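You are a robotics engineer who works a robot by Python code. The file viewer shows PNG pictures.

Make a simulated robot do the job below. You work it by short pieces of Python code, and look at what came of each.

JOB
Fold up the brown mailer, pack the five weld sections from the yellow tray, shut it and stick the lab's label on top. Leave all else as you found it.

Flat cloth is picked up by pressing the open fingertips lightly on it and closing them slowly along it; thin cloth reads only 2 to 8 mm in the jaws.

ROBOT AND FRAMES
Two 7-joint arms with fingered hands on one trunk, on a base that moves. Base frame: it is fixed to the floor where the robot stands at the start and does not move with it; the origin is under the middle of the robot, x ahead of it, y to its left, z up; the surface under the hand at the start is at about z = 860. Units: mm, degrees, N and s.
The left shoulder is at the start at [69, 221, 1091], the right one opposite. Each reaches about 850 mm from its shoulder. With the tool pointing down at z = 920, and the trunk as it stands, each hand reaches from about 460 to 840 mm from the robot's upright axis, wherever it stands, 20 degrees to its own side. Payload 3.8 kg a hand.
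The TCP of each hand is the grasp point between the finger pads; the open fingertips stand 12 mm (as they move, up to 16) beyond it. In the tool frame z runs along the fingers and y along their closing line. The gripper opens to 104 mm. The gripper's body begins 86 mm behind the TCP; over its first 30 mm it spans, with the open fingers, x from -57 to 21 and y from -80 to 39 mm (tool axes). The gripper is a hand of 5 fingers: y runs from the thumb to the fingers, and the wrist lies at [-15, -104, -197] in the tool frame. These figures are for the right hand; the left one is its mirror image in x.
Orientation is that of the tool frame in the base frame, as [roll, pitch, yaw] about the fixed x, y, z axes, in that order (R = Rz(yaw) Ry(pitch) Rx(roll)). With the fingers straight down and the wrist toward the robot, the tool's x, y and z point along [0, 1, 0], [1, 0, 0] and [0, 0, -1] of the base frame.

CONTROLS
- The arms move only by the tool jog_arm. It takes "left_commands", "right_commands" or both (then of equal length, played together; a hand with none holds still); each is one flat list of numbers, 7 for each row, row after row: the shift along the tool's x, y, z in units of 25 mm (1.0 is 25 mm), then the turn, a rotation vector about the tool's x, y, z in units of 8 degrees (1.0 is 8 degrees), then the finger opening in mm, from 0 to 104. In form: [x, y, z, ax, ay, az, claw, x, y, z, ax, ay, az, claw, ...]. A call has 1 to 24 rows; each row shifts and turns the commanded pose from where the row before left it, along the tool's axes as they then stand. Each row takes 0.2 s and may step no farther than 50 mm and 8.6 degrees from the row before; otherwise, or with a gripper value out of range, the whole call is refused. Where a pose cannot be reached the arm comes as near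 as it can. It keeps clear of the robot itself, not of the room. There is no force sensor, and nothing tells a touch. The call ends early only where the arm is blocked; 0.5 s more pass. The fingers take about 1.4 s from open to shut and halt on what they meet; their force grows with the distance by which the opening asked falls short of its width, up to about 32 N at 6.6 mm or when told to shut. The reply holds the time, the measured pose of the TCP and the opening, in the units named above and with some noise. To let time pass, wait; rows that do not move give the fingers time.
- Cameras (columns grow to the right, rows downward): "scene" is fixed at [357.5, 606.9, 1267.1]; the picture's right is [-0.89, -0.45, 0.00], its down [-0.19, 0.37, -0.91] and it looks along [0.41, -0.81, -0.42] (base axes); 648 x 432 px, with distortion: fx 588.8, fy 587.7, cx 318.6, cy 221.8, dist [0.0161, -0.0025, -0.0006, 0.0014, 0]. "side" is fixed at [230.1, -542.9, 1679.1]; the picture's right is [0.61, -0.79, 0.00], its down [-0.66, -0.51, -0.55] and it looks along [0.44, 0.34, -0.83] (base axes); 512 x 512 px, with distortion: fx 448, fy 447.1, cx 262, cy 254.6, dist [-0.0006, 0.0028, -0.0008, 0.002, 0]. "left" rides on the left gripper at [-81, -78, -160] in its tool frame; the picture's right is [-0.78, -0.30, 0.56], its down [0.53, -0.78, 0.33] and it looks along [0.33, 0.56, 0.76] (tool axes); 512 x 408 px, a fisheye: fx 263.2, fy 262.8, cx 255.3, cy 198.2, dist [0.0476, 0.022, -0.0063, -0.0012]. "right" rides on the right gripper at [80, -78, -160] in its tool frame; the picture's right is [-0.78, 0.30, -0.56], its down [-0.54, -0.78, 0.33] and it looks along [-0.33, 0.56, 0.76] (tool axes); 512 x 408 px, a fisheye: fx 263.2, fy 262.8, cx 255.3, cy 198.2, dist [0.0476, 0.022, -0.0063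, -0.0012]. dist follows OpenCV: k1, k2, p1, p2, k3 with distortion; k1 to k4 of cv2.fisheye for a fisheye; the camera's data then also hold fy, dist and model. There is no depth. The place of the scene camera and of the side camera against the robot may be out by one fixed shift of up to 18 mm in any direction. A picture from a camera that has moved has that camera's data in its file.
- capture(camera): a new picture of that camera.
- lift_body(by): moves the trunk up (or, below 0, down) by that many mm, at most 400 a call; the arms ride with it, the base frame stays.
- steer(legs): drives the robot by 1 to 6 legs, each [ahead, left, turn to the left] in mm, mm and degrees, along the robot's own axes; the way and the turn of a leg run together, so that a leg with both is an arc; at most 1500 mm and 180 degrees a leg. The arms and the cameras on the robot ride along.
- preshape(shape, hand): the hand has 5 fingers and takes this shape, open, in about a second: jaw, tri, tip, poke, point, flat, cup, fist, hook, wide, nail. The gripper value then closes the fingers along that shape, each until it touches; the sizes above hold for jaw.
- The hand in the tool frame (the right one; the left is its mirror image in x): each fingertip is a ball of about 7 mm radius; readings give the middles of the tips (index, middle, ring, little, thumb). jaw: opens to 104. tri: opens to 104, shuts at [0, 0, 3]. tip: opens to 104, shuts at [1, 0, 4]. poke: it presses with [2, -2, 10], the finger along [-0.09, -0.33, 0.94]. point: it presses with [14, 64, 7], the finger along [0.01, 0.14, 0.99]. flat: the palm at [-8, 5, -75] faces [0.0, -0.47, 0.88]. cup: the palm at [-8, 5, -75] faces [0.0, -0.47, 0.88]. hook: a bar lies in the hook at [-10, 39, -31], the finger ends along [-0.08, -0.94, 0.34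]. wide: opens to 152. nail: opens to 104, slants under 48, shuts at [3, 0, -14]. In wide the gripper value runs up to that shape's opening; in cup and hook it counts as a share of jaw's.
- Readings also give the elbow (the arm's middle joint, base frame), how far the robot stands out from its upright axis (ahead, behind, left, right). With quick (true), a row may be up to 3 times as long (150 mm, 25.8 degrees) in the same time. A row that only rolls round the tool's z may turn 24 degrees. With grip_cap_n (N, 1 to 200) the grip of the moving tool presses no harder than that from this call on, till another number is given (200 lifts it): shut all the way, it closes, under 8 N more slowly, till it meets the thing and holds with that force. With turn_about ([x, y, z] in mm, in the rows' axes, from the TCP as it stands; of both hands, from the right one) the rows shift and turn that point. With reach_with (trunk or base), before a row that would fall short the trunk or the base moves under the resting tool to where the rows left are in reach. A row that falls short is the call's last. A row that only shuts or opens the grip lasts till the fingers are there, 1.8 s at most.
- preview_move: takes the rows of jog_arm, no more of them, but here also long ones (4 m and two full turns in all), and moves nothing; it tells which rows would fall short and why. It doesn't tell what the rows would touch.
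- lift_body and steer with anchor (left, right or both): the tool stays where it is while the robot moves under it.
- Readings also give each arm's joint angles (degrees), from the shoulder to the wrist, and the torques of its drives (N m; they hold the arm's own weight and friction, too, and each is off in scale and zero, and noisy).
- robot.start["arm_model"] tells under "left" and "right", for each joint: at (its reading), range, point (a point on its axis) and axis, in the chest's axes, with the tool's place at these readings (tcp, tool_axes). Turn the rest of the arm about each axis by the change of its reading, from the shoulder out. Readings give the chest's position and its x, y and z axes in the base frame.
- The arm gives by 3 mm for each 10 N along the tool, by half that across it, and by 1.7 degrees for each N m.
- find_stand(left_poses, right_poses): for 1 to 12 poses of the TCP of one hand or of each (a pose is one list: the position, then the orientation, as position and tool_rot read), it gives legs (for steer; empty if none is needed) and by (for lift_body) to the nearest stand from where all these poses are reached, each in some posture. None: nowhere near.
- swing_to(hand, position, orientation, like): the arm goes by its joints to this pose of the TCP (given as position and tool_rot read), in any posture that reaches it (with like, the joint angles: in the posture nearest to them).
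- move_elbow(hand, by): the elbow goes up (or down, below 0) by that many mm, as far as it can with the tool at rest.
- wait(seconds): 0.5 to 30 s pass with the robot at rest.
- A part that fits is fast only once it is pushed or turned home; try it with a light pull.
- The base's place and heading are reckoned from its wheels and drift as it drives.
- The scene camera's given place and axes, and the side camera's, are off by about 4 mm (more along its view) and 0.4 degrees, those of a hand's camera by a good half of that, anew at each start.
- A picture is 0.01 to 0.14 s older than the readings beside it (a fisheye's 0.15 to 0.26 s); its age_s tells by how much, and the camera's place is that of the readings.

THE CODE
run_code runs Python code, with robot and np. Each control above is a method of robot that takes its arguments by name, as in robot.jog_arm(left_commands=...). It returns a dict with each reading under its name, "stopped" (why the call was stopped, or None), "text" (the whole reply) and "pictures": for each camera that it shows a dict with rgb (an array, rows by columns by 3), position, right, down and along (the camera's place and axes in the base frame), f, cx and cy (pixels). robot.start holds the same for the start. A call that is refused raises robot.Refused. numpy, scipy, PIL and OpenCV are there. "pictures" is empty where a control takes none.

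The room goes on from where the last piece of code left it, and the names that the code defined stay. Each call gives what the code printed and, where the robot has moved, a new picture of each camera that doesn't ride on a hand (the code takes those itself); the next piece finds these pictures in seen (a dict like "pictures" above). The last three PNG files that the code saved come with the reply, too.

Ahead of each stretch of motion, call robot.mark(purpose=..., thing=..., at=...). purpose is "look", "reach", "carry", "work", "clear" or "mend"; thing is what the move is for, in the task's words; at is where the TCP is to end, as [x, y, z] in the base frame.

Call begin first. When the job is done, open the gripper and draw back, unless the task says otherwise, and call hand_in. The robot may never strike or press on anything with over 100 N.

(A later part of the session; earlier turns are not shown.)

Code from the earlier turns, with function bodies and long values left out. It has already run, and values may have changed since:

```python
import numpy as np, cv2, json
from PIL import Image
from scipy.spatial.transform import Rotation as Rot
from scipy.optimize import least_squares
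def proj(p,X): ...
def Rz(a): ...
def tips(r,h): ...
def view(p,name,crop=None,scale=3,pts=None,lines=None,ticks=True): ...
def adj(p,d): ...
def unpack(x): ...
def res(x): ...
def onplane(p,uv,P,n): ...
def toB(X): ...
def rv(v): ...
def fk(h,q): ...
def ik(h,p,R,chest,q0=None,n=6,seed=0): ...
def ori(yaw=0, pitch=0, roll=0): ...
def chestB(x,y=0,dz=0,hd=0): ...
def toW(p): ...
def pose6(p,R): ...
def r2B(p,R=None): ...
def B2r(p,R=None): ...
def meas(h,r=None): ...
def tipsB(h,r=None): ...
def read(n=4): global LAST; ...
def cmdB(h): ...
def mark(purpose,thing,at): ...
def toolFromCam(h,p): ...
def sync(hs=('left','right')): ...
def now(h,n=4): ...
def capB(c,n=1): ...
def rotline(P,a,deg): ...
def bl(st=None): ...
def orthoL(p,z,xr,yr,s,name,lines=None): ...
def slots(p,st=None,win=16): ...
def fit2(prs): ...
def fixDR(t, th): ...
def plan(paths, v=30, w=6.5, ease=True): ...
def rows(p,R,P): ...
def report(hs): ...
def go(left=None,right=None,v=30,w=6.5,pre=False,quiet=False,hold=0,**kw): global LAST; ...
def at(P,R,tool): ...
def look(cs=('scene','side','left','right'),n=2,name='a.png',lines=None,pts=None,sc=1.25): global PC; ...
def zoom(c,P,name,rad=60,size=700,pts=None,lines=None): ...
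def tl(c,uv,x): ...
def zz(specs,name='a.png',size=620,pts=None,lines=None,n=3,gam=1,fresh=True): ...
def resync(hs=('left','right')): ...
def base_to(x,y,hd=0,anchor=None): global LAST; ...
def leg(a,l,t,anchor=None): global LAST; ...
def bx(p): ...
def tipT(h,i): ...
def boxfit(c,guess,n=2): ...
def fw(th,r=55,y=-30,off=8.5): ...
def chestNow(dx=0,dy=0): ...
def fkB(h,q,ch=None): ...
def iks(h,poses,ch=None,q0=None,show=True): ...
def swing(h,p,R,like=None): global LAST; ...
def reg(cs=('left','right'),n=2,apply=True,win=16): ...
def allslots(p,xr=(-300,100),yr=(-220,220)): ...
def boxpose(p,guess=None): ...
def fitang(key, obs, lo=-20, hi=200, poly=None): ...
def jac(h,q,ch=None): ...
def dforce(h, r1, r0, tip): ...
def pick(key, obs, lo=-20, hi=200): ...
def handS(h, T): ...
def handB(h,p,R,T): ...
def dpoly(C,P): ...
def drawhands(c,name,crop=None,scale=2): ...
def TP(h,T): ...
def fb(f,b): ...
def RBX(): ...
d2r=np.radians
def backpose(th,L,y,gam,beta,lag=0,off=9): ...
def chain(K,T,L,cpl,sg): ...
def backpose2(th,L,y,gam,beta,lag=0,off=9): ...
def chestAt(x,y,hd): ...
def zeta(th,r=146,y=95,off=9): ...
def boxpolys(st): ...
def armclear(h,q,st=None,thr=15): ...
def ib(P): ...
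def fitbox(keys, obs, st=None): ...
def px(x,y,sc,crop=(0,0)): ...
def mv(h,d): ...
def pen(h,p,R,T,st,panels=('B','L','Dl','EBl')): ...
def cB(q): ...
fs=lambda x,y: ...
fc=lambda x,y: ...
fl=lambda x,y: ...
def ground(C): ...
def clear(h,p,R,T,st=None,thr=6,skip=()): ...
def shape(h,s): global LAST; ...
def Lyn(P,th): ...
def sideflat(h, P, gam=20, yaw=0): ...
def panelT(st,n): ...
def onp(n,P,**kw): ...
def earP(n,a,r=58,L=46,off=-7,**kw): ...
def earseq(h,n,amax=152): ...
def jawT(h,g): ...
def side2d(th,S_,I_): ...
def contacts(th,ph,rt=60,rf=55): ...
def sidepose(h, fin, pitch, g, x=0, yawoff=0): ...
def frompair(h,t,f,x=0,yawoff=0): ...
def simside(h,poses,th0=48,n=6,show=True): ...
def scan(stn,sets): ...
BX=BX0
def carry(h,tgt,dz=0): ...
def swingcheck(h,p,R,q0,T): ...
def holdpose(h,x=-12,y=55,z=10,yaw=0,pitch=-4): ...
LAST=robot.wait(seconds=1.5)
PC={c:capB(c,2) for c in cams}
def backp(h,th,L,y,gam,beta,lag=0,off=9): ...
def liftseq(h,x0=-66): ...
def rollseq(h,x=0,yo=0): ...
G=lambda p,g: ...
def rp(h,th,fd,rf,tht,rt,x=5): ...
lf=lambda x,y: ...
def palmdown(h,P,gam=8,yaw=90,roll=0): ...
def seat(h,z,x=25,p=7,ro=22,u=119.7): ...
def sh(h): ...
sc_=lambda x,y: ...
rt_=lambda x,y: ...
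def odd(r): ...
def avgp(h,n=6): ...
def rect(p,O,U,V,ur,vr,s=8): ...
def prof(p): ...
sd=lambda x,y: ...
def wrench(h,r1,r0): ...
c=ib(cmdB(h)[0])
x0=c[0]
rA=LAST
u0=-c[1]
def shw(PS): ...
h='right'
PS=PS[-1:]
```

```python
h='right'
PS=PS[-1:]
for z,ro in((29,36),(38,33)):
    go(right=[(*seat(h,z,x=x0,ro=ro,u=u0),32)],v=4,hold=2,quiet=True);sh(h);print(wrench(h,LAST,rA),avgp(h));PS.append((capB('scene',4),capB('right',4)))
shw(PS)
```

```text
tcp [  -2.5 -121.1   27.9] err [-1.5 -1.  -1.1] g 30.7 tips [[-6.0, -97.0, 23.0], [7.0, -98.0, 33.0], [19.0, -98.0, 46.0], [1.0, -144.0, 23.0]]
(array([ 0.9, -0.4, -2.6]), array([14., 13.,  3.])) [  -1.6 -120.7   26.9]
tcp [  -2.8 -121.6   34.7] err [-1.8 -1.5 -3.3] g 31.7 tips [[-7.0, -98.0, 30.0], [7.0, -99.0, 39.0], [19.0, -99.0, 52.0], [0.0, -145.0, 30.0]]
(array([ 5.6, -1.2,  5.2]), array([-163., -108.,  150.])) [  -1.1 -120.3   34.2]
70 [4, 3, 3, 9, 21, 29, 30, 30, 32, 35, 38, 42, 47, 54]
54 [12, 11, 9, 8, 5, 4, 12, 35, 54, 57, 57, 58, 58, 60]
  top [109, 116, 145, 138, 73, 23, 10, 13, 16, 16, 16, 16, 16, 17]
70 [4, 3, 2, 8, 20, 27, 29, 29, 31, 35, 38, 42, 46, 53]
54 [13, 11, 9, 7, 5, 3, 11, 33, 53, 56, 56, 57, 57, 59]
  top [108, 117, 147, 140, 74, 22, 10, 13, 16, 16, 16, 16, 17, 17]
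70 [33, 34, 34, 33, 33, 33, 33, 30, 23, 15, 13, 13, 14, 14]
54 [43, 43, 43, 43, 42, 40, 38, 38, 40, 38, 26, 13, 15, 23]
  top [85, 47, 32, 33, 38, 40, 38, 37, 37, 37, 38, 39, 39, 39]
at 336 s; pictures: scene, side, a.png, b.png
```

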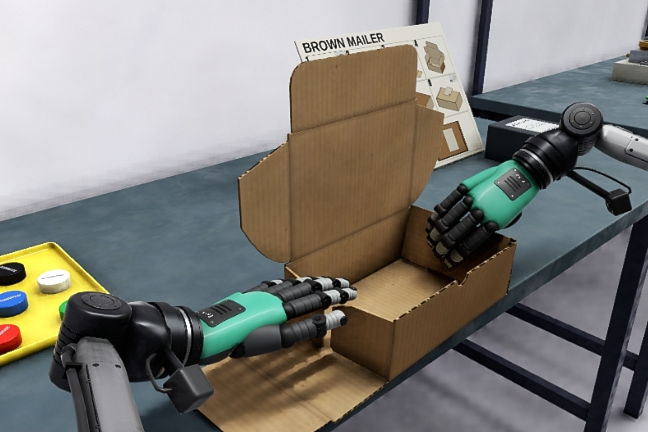

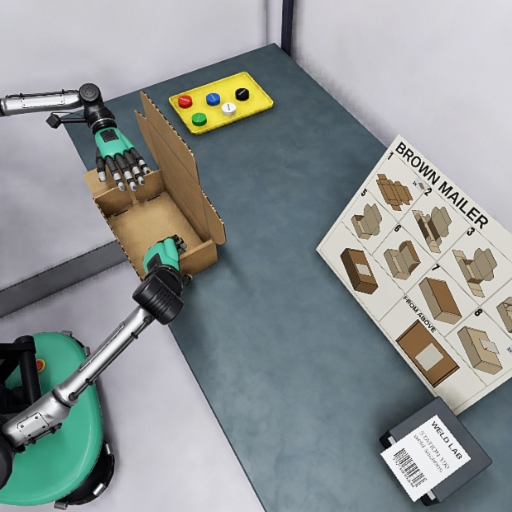

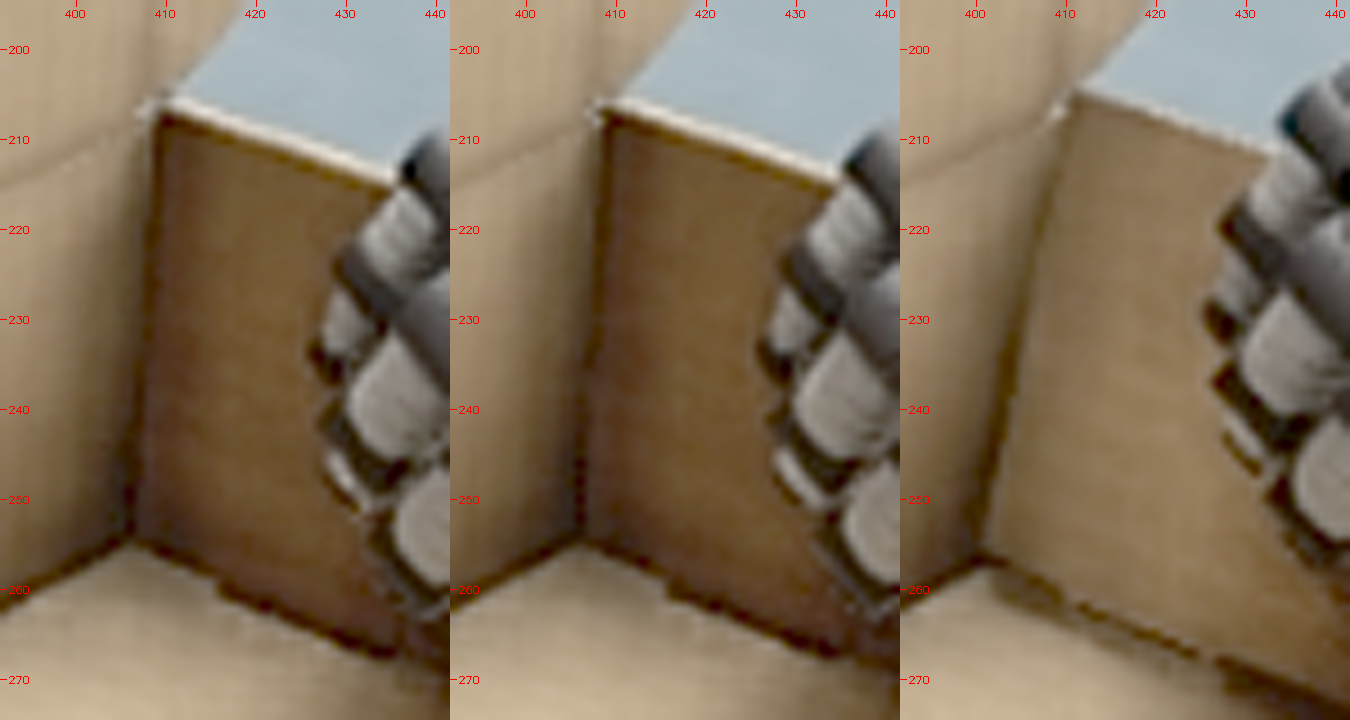

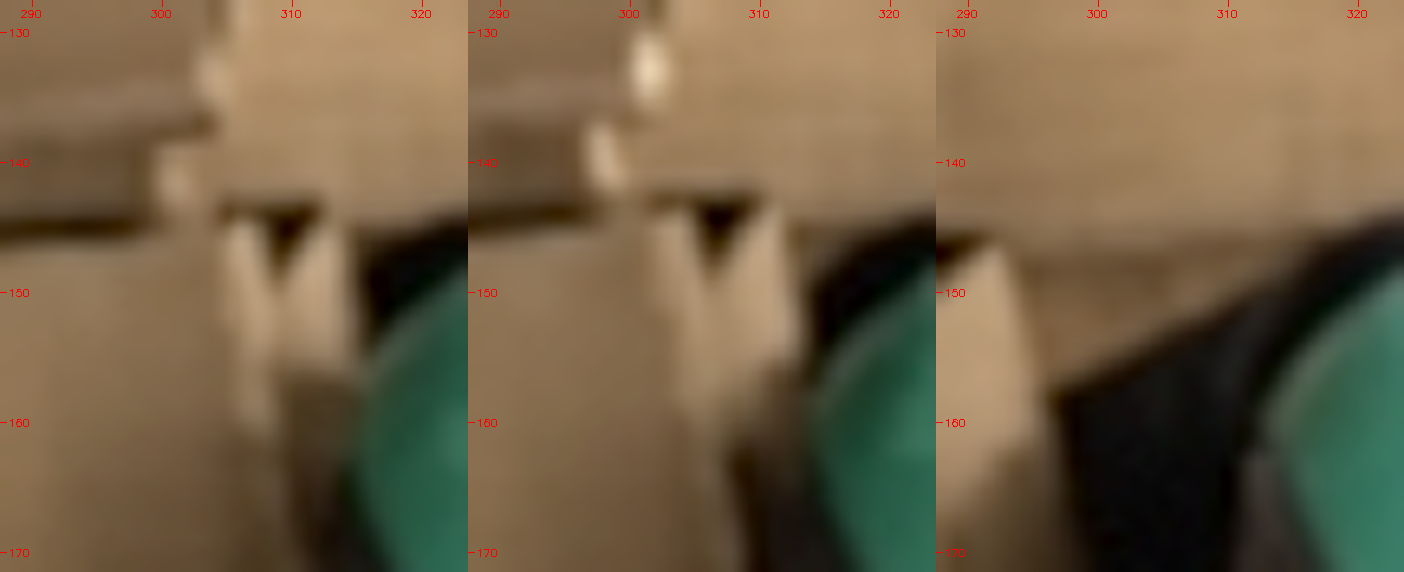

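```python
h='right'
go(right=[(*seat(h,30,x=x0,ro=35,u=u0),0)],v=5,hold=3,quiet=True,grip_cap_n=11);sh(h);rA=LAST;PS=[(capB('scene',4),capB('right',4))]
go(right=[(*seat(h,2.5,x=x0,ro=39,u=u0),0)],v=5,hold=1,quiet=True);sh(h);print(wrench(h,LAST,rA),avgp(h));PS.append((capB('scene',4),capB('right',4)))
LAST=robot.wait(seconds=12);sh(h);print(wrench(h,LAST,rA),avgp(h),odd(LAST));PS.append((capB('scene',4),capB('right',4)))
shw(PS)
```

```text
tcp [  -1.9 -122.4   28. ] err [-0.8 -2.3 -2. ] g 20.9 tips [[-5.0, -103.0, 24.0], [7.0, -105.0, 34.0], [19.0, -107.0, 47.0], [-1.0, -133.0, 25.0]]
tcp [  -2.3 -120.    24.9] err [-1.2  0.1 22.4] g 16.6 tips [[-6.0, -105.0, 21.0], [8.0, -105.0, 30.0], [19.0, -107.0, 43.0], [1.0, -128.0, 23.0]]
(array([ -6. ,  -6.1, -44.9]), array([-67., -43.,  15.])) [  -3.5 -120.4   23.5]
tcp [  -3.3 -121.3   25.5] err [-2.2 -1.2 23. ] g 16.6 tips [[-7.0, -106.0, 22.0], [7.0, -107.0, 31.0], [18.0, -106.0, 44.0], [-0.0, -129.0, 24.0]]
(array([ -5.5,  -4.4, -42.7]), array([-74., -43.,  14.])) [  -4.3 -120.6   24.3] []
70 [12, 11, 10, 9, 8, 12, 20, 24, 27, 29, 32, 37, 43, 51]
54 [25, 25, 23, 22, 20, 19, 15, 9, 10, 26, 45, 53, 54, 57]
  top [119, 98, 52, 23, 20, 23, 24, 24, 23, 24, 24, 24, 25, 25]
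70 [7, 6, 6, 6, 6, 5, 4, 8, 19, 31, 35, 34, 37, 42]
54 [17, 18, 18, 17, 16, 14, 12, 9, 5, 4, 13, 37, 56, 61]
  top [115, 115, 114, 116, 132, 144, 109, 48, 18, 17, 21, 23, 23, 22]
70 [7, 6, 6, 6, 6, 5, 4, 3, 7, 18, 29, 34, 35, 37]
54 [17, 17, 18, 17, 16, 15, 13, 12, 8, 4, 5, 22, 48, 63]
  top [116, 116, 116, 114, 116, 136, 146, 102, 42, 15, 15, 20, 22, 22]
at 352 s; pictures: scene, side, a.png, b.png
```

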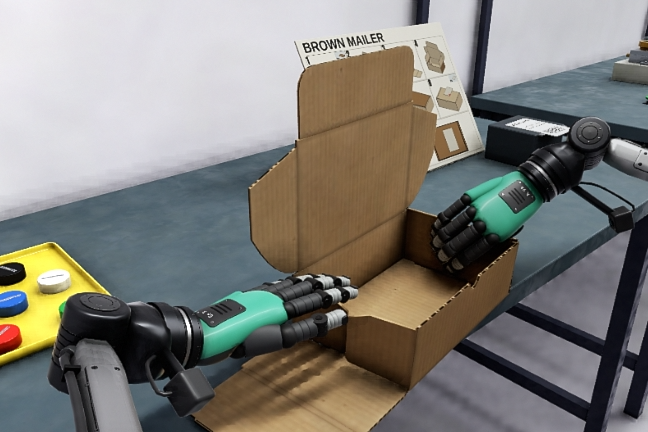

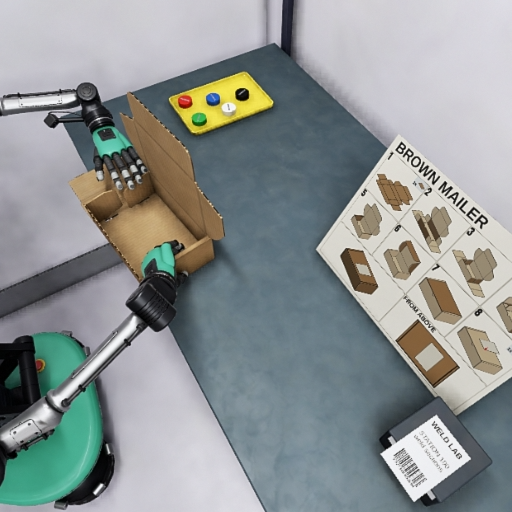

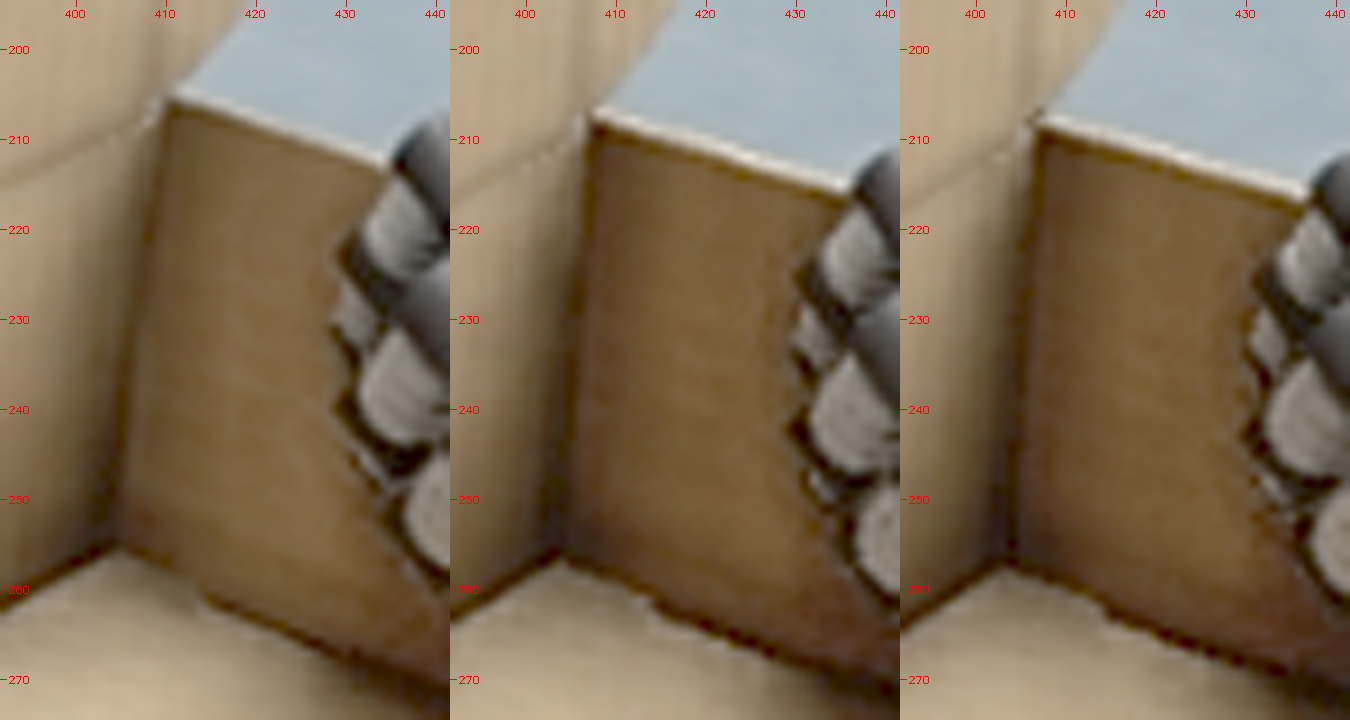

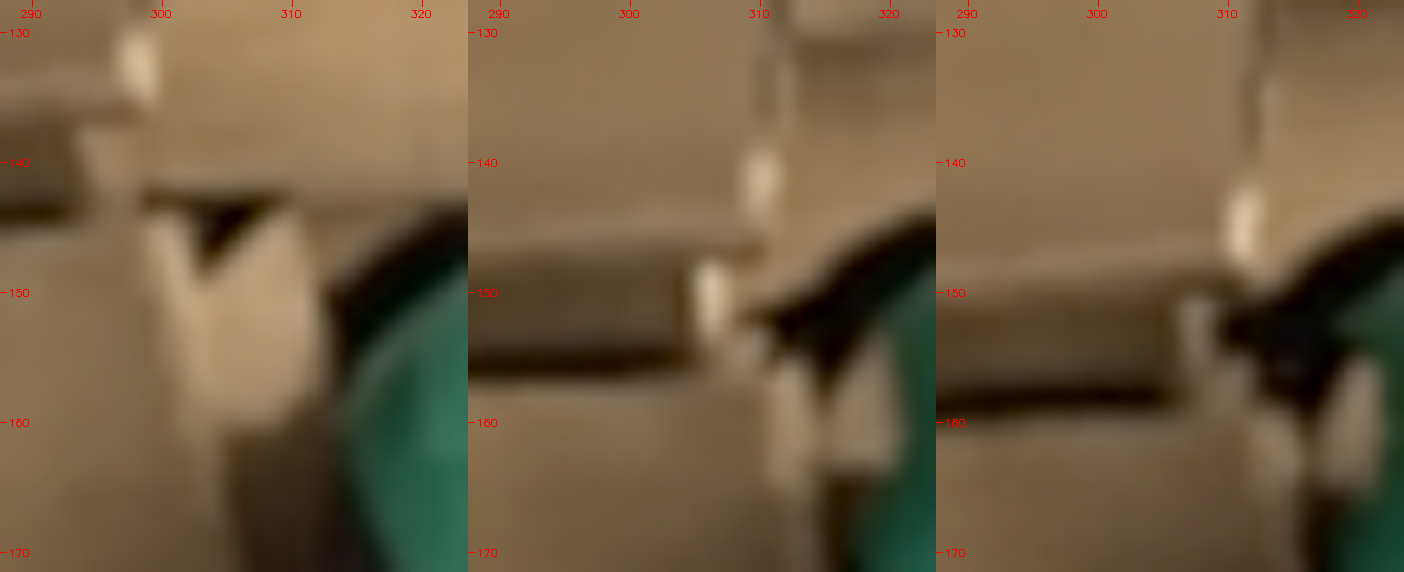

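```python
for c_ in('scene','side','left','right'): PC[c_]=capB(c_,4)
view(G(PC['scene'],.7),'a.png',(230,180,550,430),3.5)
view(G(PC['side'],.8),'b.png',(50,120,240,320),5.2)
view(G(PC['right'],.7),'c.png',(130,20,420,320),3.4)
print(ib(tipsB('left')).round())
```

```text
[[-10. 114.  82.]
 [ 11. 101.  82.]
 [ 35. 109.  78.]
 [ 59. 130.  75.]
 [-33. 161.  86.]]
at 352 s; pictures: a.png, b.png, c.png
```

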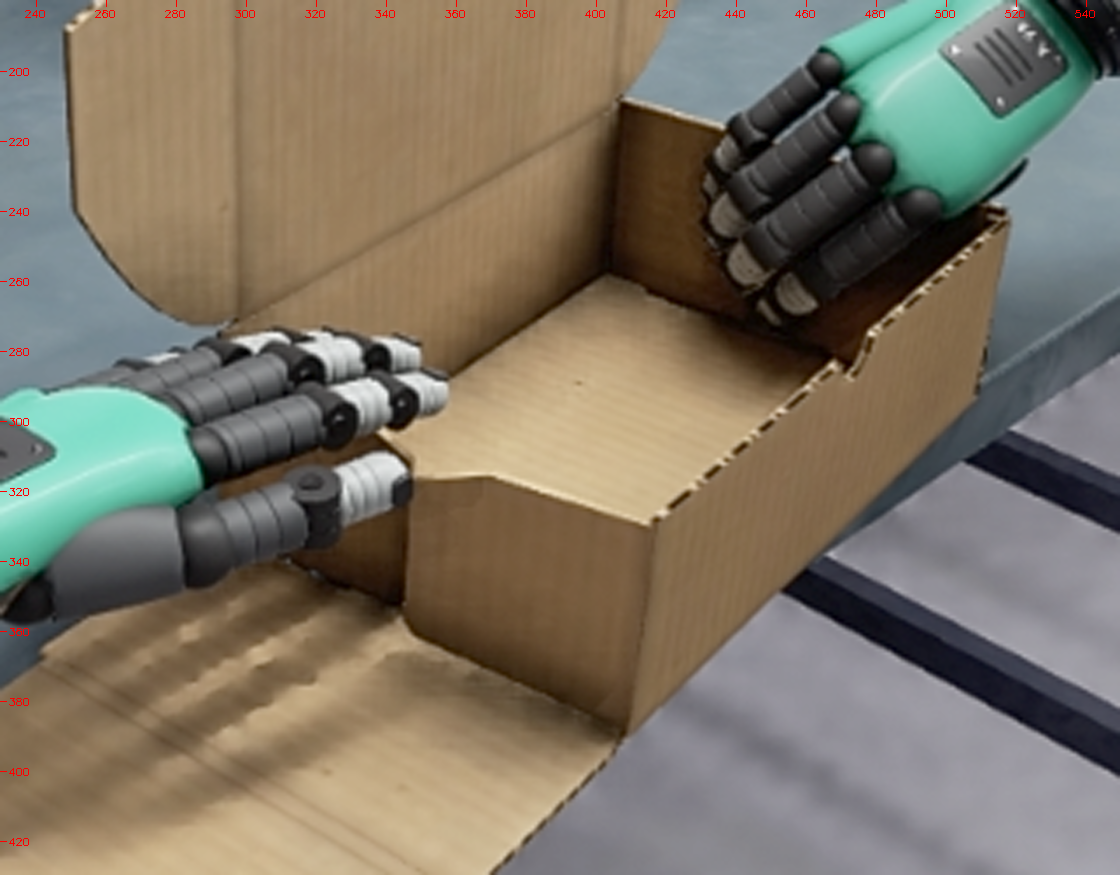

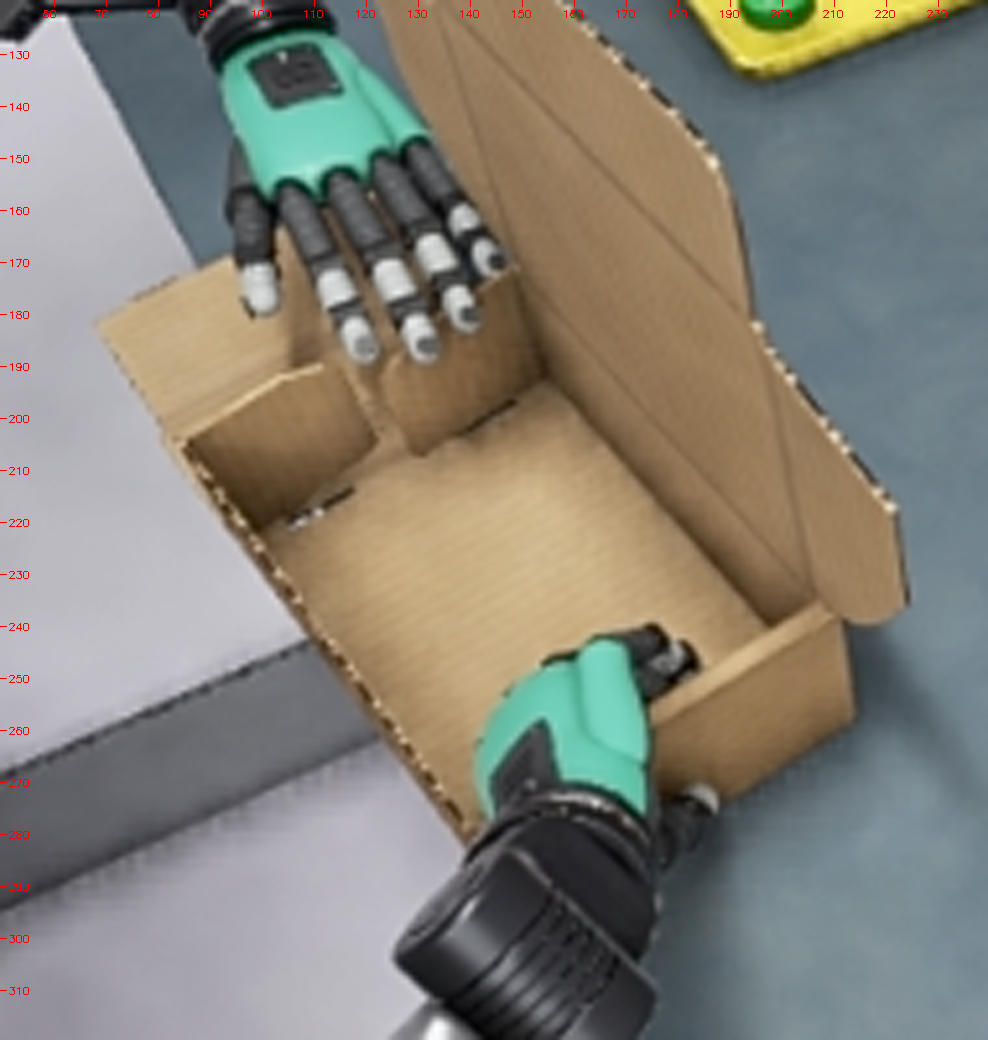

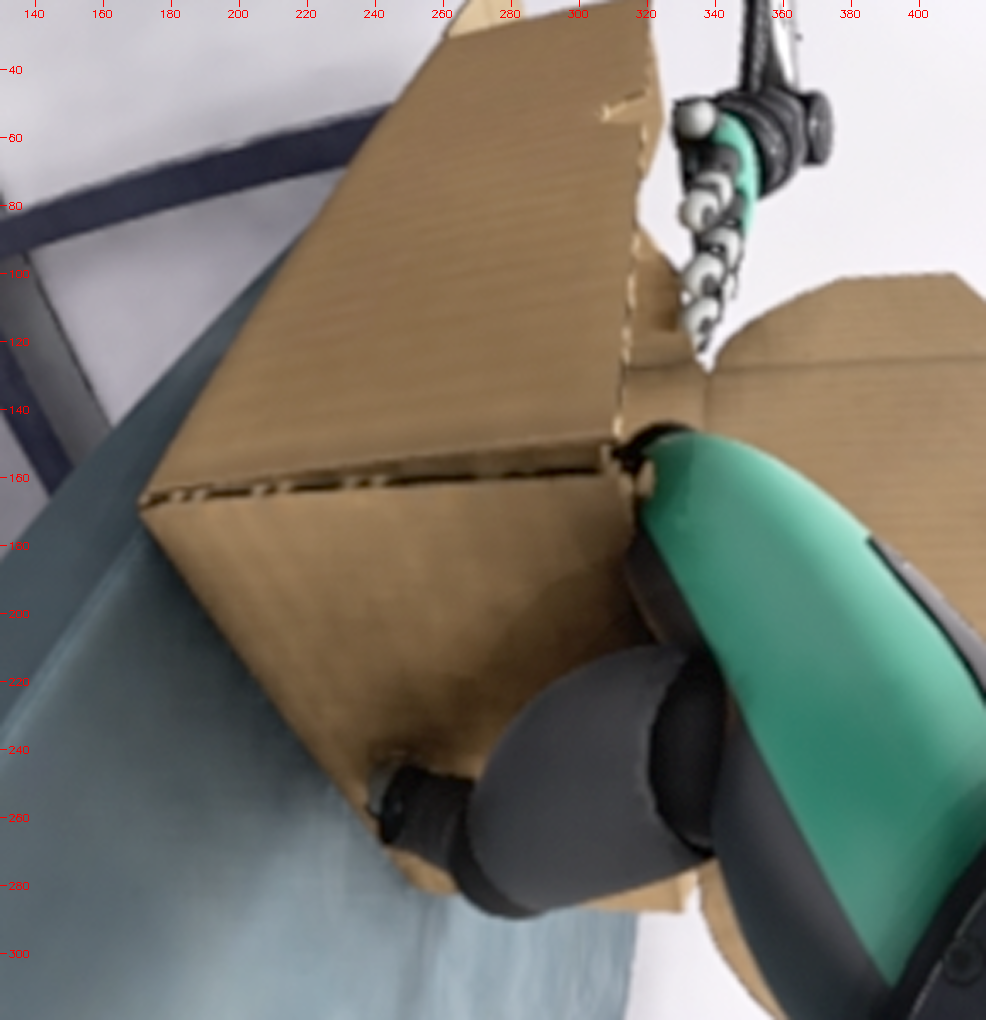

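```python
def fkr(h,r):
    cp,cR=r2B(np.array(r['chest position']),Rot.from_matrix(np.array(r['chest axes']).T).as_matrix());a,b,_=fk(h,r[h+'_joint angles']);return cp+cR@a,cR@b
for r in(rA,LAST):
    for hh in('right','left'):
        a,A=fkr(hh,r);p,R=meas(hh,r);print(hh,'meas-fk',(p-a).round(1),np.degrees(Rot.from_matrix(R@A.T).as_rotvec()).round(1),r[hh+'_joint angles'],r[hh+'_joint torques'],p.round(1))
    print(r['chest position'],r['chest axes'])
report(['left','right'])
sc_=lambda x,y:px(x,y,3.5,(230,180));sd=lambda x,y:px(x,y,5.2,(50,120))
obs=[('scene',sc_(655,522),'F',5),('scene',sc_(627,737),'F',6),('scene',sc_(1004,220),'F',1),('scene',sc_(976,398),'F',0),('scene',sc_(615,108),'B',1),('scene',sc_(495,476),'EFl',3),('scene',sc_(410,480),'EFl',2),
('side',sd(95,325),'Il',1),('side',sd(856,714),'Or',3),('side',sd(185,442),'F',5),('side',sd(352,490),'s2l',0),('side',sd(515,402),'s1l',1),('side',sd(812,598),'B',1),('side',sd(418,455),'EBl',1),('side',sd(898,510),'Dr',5),('side',sd(718,160),'T',1)]
st=fitbox(['x','y','yaw','F','B','EFl','EBl'],obs[:-1],dict(BX,zs=1.5,yaw=13,x=-122))
zz([('scene',bx((0,0,50)),170),('side',bx((-10,0,60)),120),('right',bx((-40,-110,70)),130),('left',bx((0,0,50)),150)],size=680,lines=bl(st),fresh=False,gam=.7)
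```

```text
right meas-fk [-0.   0.2 -0.5] [ 0.1 -0.1 -0.1] [45.4, 30.2, -31.8, 81.0, 84.2, -67.7, -98.3] [15.43, 1.11, 4.76, 5.69, 1.03, 0.24, -0.15] [ -97.6 -128.2   28. ]
left meas-fk [-0.7 -0.8 -0.4] [ 0.1  0.  -0. ] [50.5, 43.4, -44.4, 63.4, 124.6, -76.7, -82.1] [14.51, 4.77, 6.1, 2.97, 0.98, -0.01, 0.24] [-135.   174.9    9. ]
[48.7, 268.3, 1184.6] [[0.8795, -0.4638, -0.1064], [0.4665, 0.8845, 0.0001], [0.094, -0.0497, 0.9943]]
right meas-fk [ 0.7 -0.2  1.2] [ 0.1  0.1 -0. ] [43.5, 30.4, -31.4, 82.1, 83.4, -65.1, -99.2] [-7.13, 5.41, -6.65, -6.15, -3.34, -2.84, -1.13] [ -99.2 -127.3   25.5]
left meas-fk [ 0.3  0.5 -0.6] [0.  0.  0.1] [50.3, 43.5, -44.1, 63.7, 124.9, -76.4, -82.4] [11.92, 4.75, 4.96, 2.93, 0.31, -0.1, 0.33] [-136.4  176.5   12.8]
[44.9, 271.3, 1184.4] [[0.88, -0.4639, -0.1017], [0.4663, 0.8847, -0.0011], [0.0905, -0.0464, 0.9948]]
left pos [-136.4  176.5   12.8] err [-0.6  4.   7.2] [-1.  -1.4  0.4] grip 0.2 q [ 50  44 -44  64 125 -76 -82] elb [-431.  419.  172.]
   tips [[-138.2, 104.5, 82.1], [-114.7, 94.7, 81.6], [-92.8, 106.4, 78.0], [-71.9, 130.0, 74.8], [-167.0, 148.6, 86.2]]
right pos [ -99.2 -127.3   25.5] err [-2.1 -1.5 23. ] [-0.6  1.9 -1.6] grip 16.6 q [ 44  30 -31  82  83 -65 -99] elb [-497. -340.  130.]
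   tips [[-105.2, -113.2, 21.9], [-91.2, -111.5, 30.8], [-80.1, -109.2, 43.8], [-77.2, -108.0, 63.3], [-95.3, -134.5, 24.1]]
{'x': -123.2, 'y': -4.4, 'yaw': 10.3, 'F': 87.2, 'B': 89.5, 'EFl': 82.5, 'EBl': 95.9} res [ 0.3 -0.6  0.2  0.1  1.  -0.7 -2.   1.2  0.5 -2.  -2.4 -1.   0.9  0.
 -0.8 -0.2 -1.   0.8 -1.9 -0.9 -0.2  0.4 -0.6  0.2  2.7  0.8 -1.3  1.3
 -0.9 -0.5]
at 352 s; pictures: a.png
```

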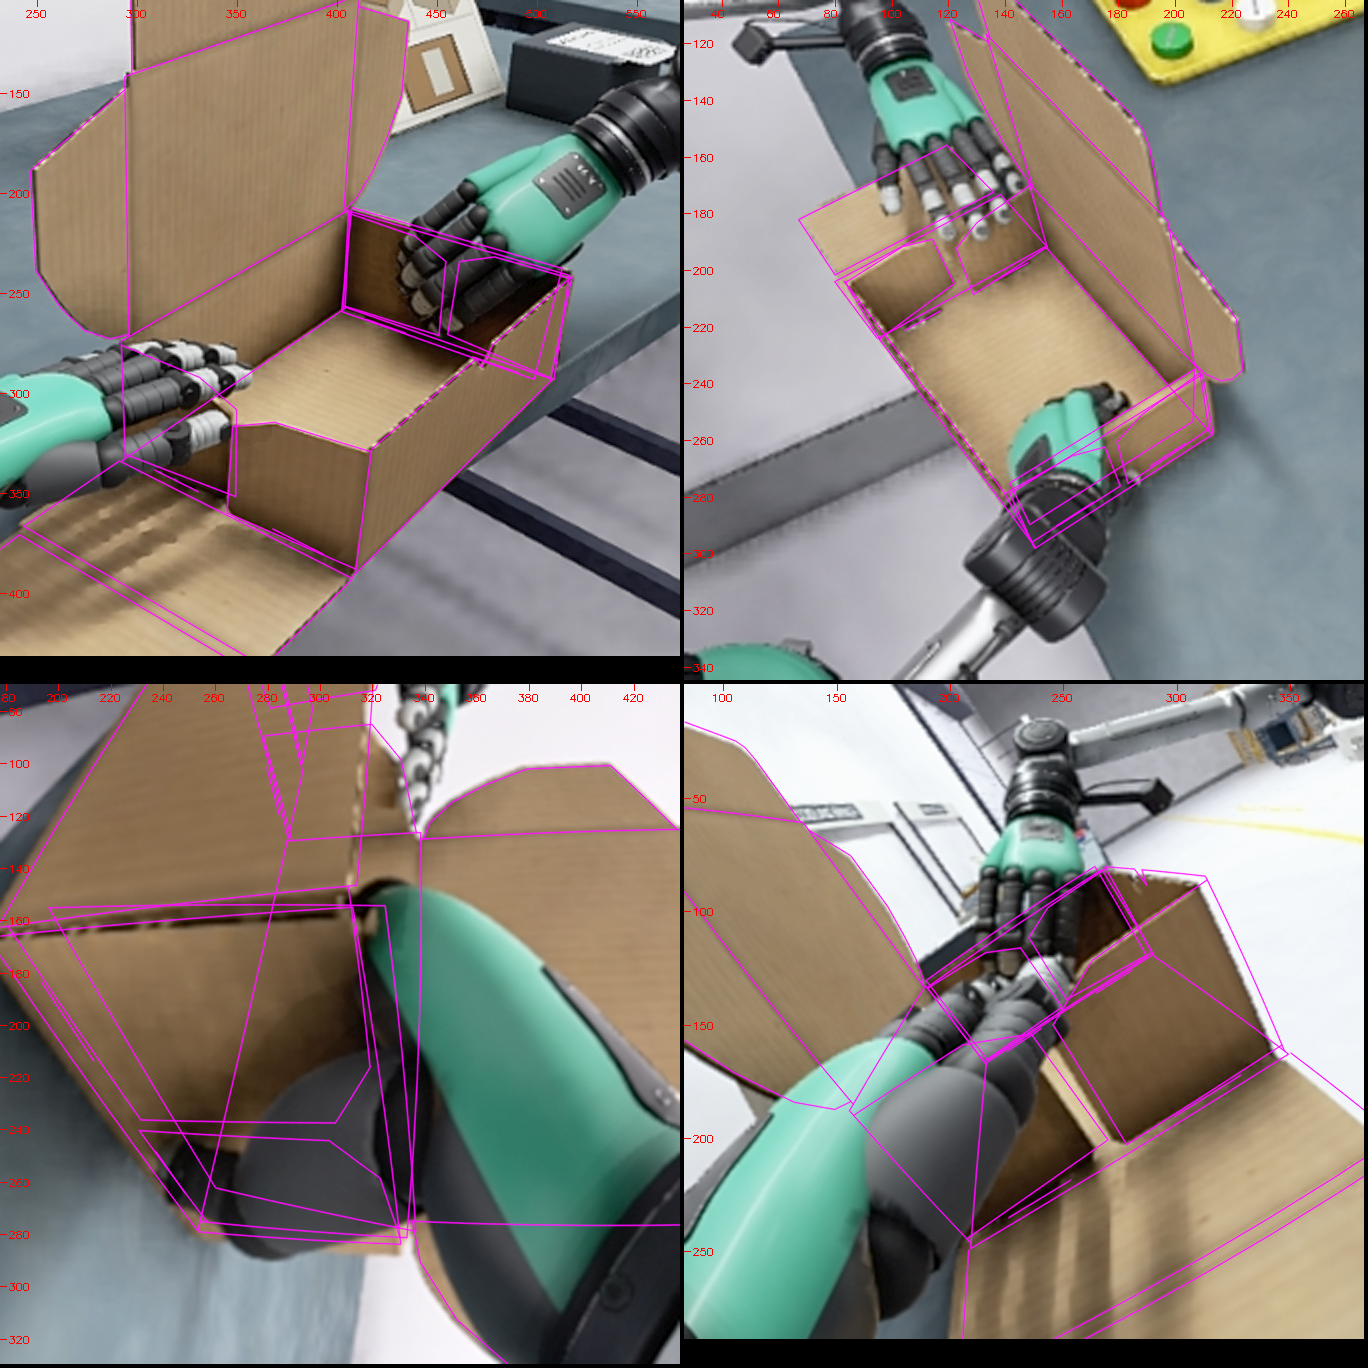

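```python
h='right';BX.update(x=-123.2,y=-4.4,yaw=10.3,F=87,B=89.5,EFl=83,EBl=92)
c=ib(meas(h)[0]);print(c);x0=c[0];u0=-c[1]
go(right=[(*seat(h,31,x=x0+1,ro=35,u=u0),0)],v=8,hold=1,quiet=True);sh(h)
go(right=[(*seat(h,31,x=x0+15,ro=35,u=u0),0)],v=5,hold=3,quiet=True,grip_cap_n=22);sh(h);report(['left'])
for c_ in('scene','side','left','right'): PC[c_]=capB(c_,4)
view(G(PC['scene'],.7),'a.png',(230,180,550,430),3.5)
view(G(PC['side'],.8),'b.png',(50,120,240,320),5.2)
view(G(PC['right'],.7),'c.png',(130,20,420,320),3.4)
```

```text
[   1.64624491 -125.22447378   25.5       ]
tcp [   1.4 -127.3   28.7] err [-1.3 -2.1 -2.3] g 12.3 tips [[-3.0, -113.0, 25.0], [10.0, -113.0, 33.0], [23.0, -113.0, 46.0], [3.0, -133.0, 26.0]]
tcp [  12.5 -126.5   27.5] err [-4.2 -1.3 -3.5] g 10.3 tips [[9.0, -113.0, 24.0], [23.0, -112.0, 33.0], [34.0, -112.0, 45.0], [15.0, -132.0, 26.0]]
left pos [-131.9  176.2   12.3] err [3.9 3.7 6.7] [-1.2 -1.5  0.9] grip 0.2 q [ 50  44 -44  64 125 -76 -82] elb [-436.  417.  177.]
   tips [[-133.4, 104.6, 82.0], [-109.7, 94.9, 81.5], [-88.4, 105.9, 77.6], [-67.4, 131.7, 75.4], [-162.4, 148.5, 85.8]]
at 355 s; pictures: scene, side, a.png, b.png, c.png
```

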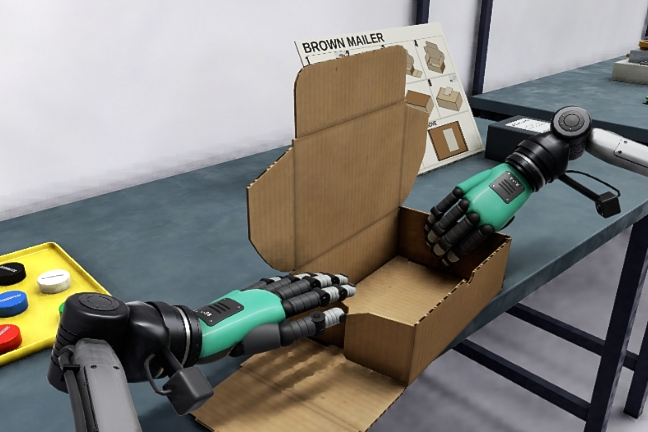

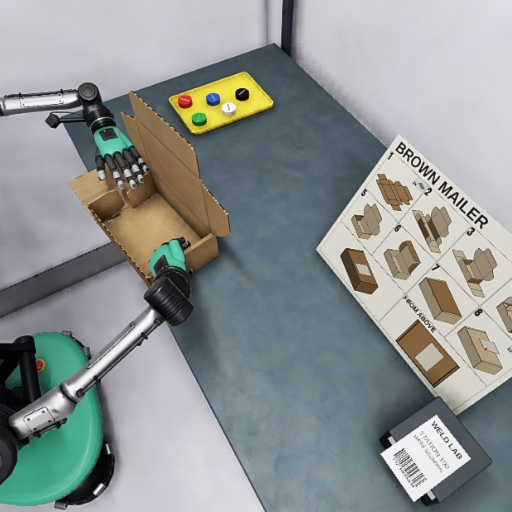

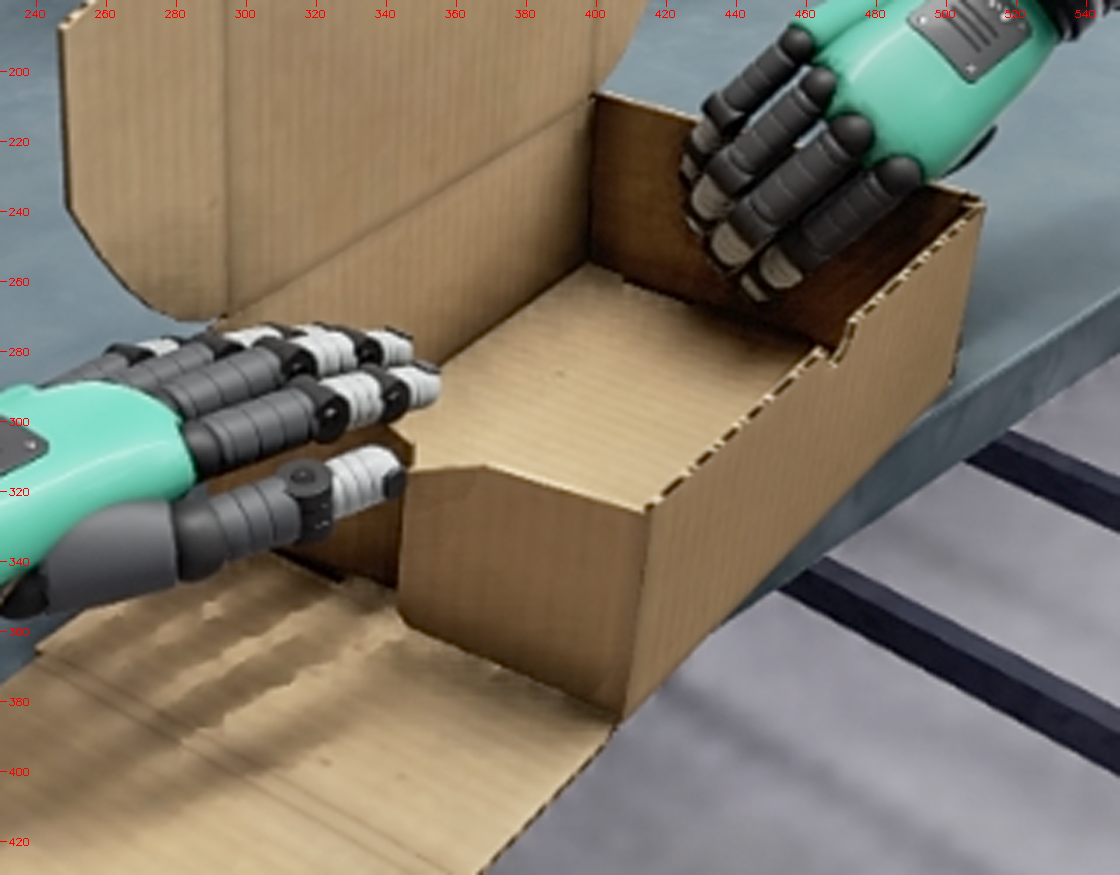

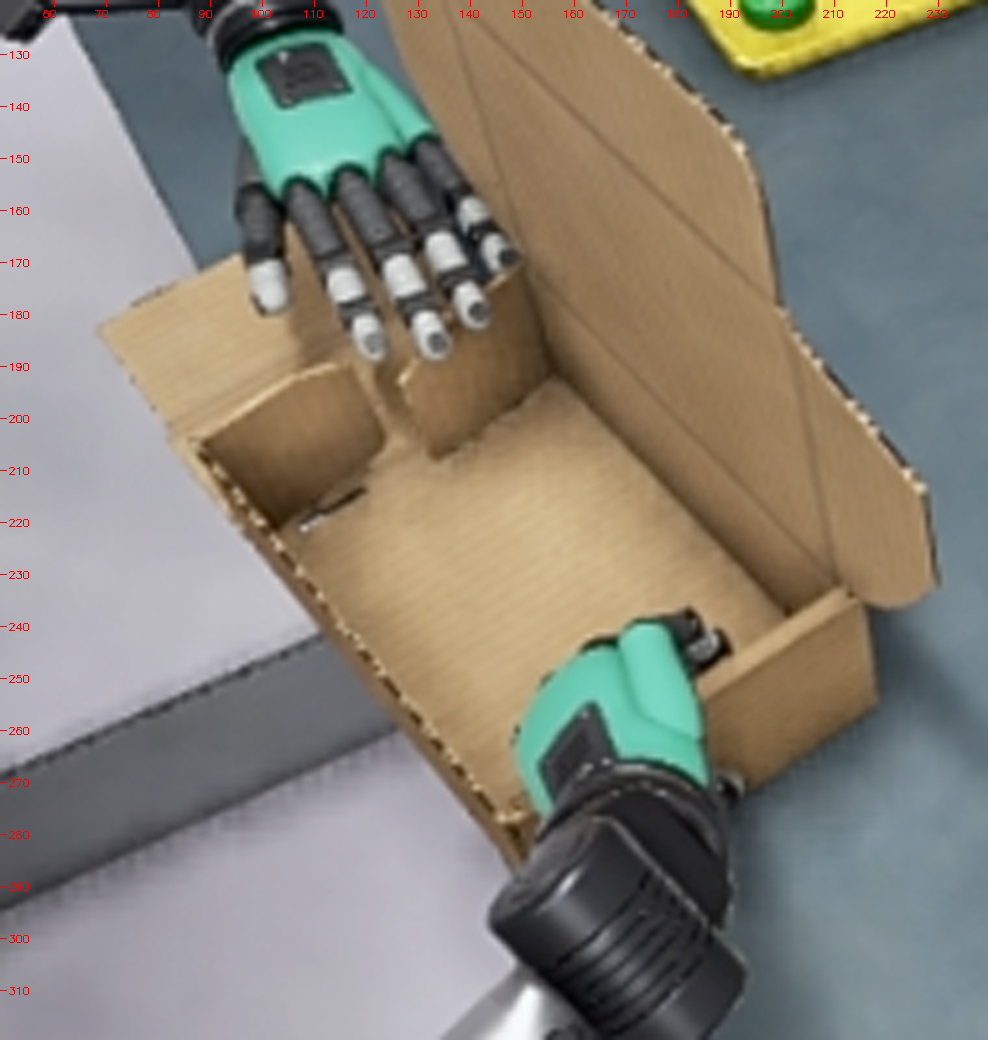

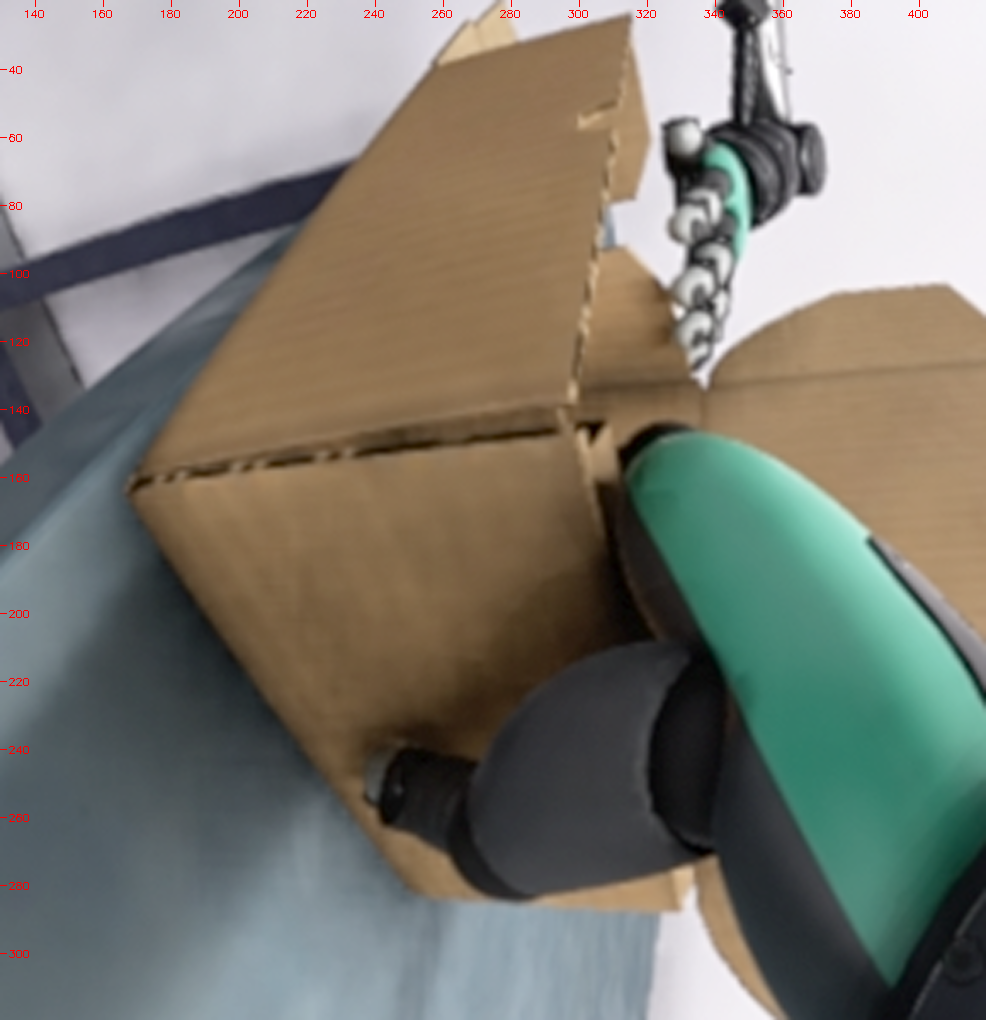

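```python
def fit6(keys,obs,st=None):
    st=dict(BX if st is None else st,zs=1.5);K=['x','y','yaw','tz','rx','ry']+keys
    def polys(x):
        s=dict(st);s.update(zip(K,x));P=boxpolys(dict(s,x=0,y=0,yaw=0));M=Rz(s['yaw'])@rv([d2r(s['rx']),d2r(s['ry']),0]);return {k:v@M.T+[s['x'],s['y'],s['tz']] for k,v in P.items()}
    def r(x):
        P=polys(x);return np.concatenate([proj(PC[c],P[n][i])[0]-uv for c,uv,n,i in obs])
    s=least_squares(r,[st.get(k,0) for k in K]);print(dict(zip(K,s.x.round(1).tolist())),'res',s.fun.round(1));P=polys(s.x);print('base z',P['base'][:4,2].round(1));return dict(zip(K,s.x.round(1).tolist())),list(P.values())
rt_=lambda x,y:px(x,y,3.4,(130,20))
obs=[('scene',sc_(648,510),'F',5),('scene',sc_(622,720),'F',6),('scene',sc_(980,208),'F',1),('scene',sc_(949,383),'F',0),('scene',sc_(592,98),'B',1),('scene',sc_(485,466),'EFl',3),('scene',sc_(410,470),'EFl',2),
('side',sd(97,330),'Il',1),('side',sd(877,700),'Or',3),('side',sd(200,445),'F',5),('side',sd(364,490),'s2l',0),('side',sd(838,585),'B',1),('side',sd(920,490),'Dr',5),('side',sd(552,377),'base',2),
('right',rt_(130,490),'Or',0),('right',rt_(577,430),'Or',1),('right',rt_(570,400),'F',1),('right',rt_(628,18),'F',5)]
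st,L_=fit6(['F','B','EFl'],obs)
zz([('scene',bx((0,0,50)),170),('side',bx((-10,0,60)),120),('right',bx((-40,-110,70)),130),('left',bx((0,0,50)),150)],size=680,lines=L_,fresh=False,gam=.7)
```

```text
{'x': -113.9, 'y': -5.9, 'yaw': 11.9, 'tz': -1.5, 'rx': -0.4, 'ry': 0.0, 'F': 86.8, 'B': 90.4, 'EFl': 84.4} res [ 0.6  0.5 -0.1  1.7  0.2 -0.7 -1.7  1.1  0.5 -0.7 -0.5 -0.5  0.3  0.3
  0.4  1.  -0.1  1.  -1.3 -0.4  0.6  0.9  2.3  0.9 -0.2  0.4  0.6 -0.7
  0.2 -0.1 -1.4  0.   1.7 -0.   1.5 -0.4]
base z [ 0.8 -0.7 -0.8  0.7]
at 355 s; pictures: a.png
```

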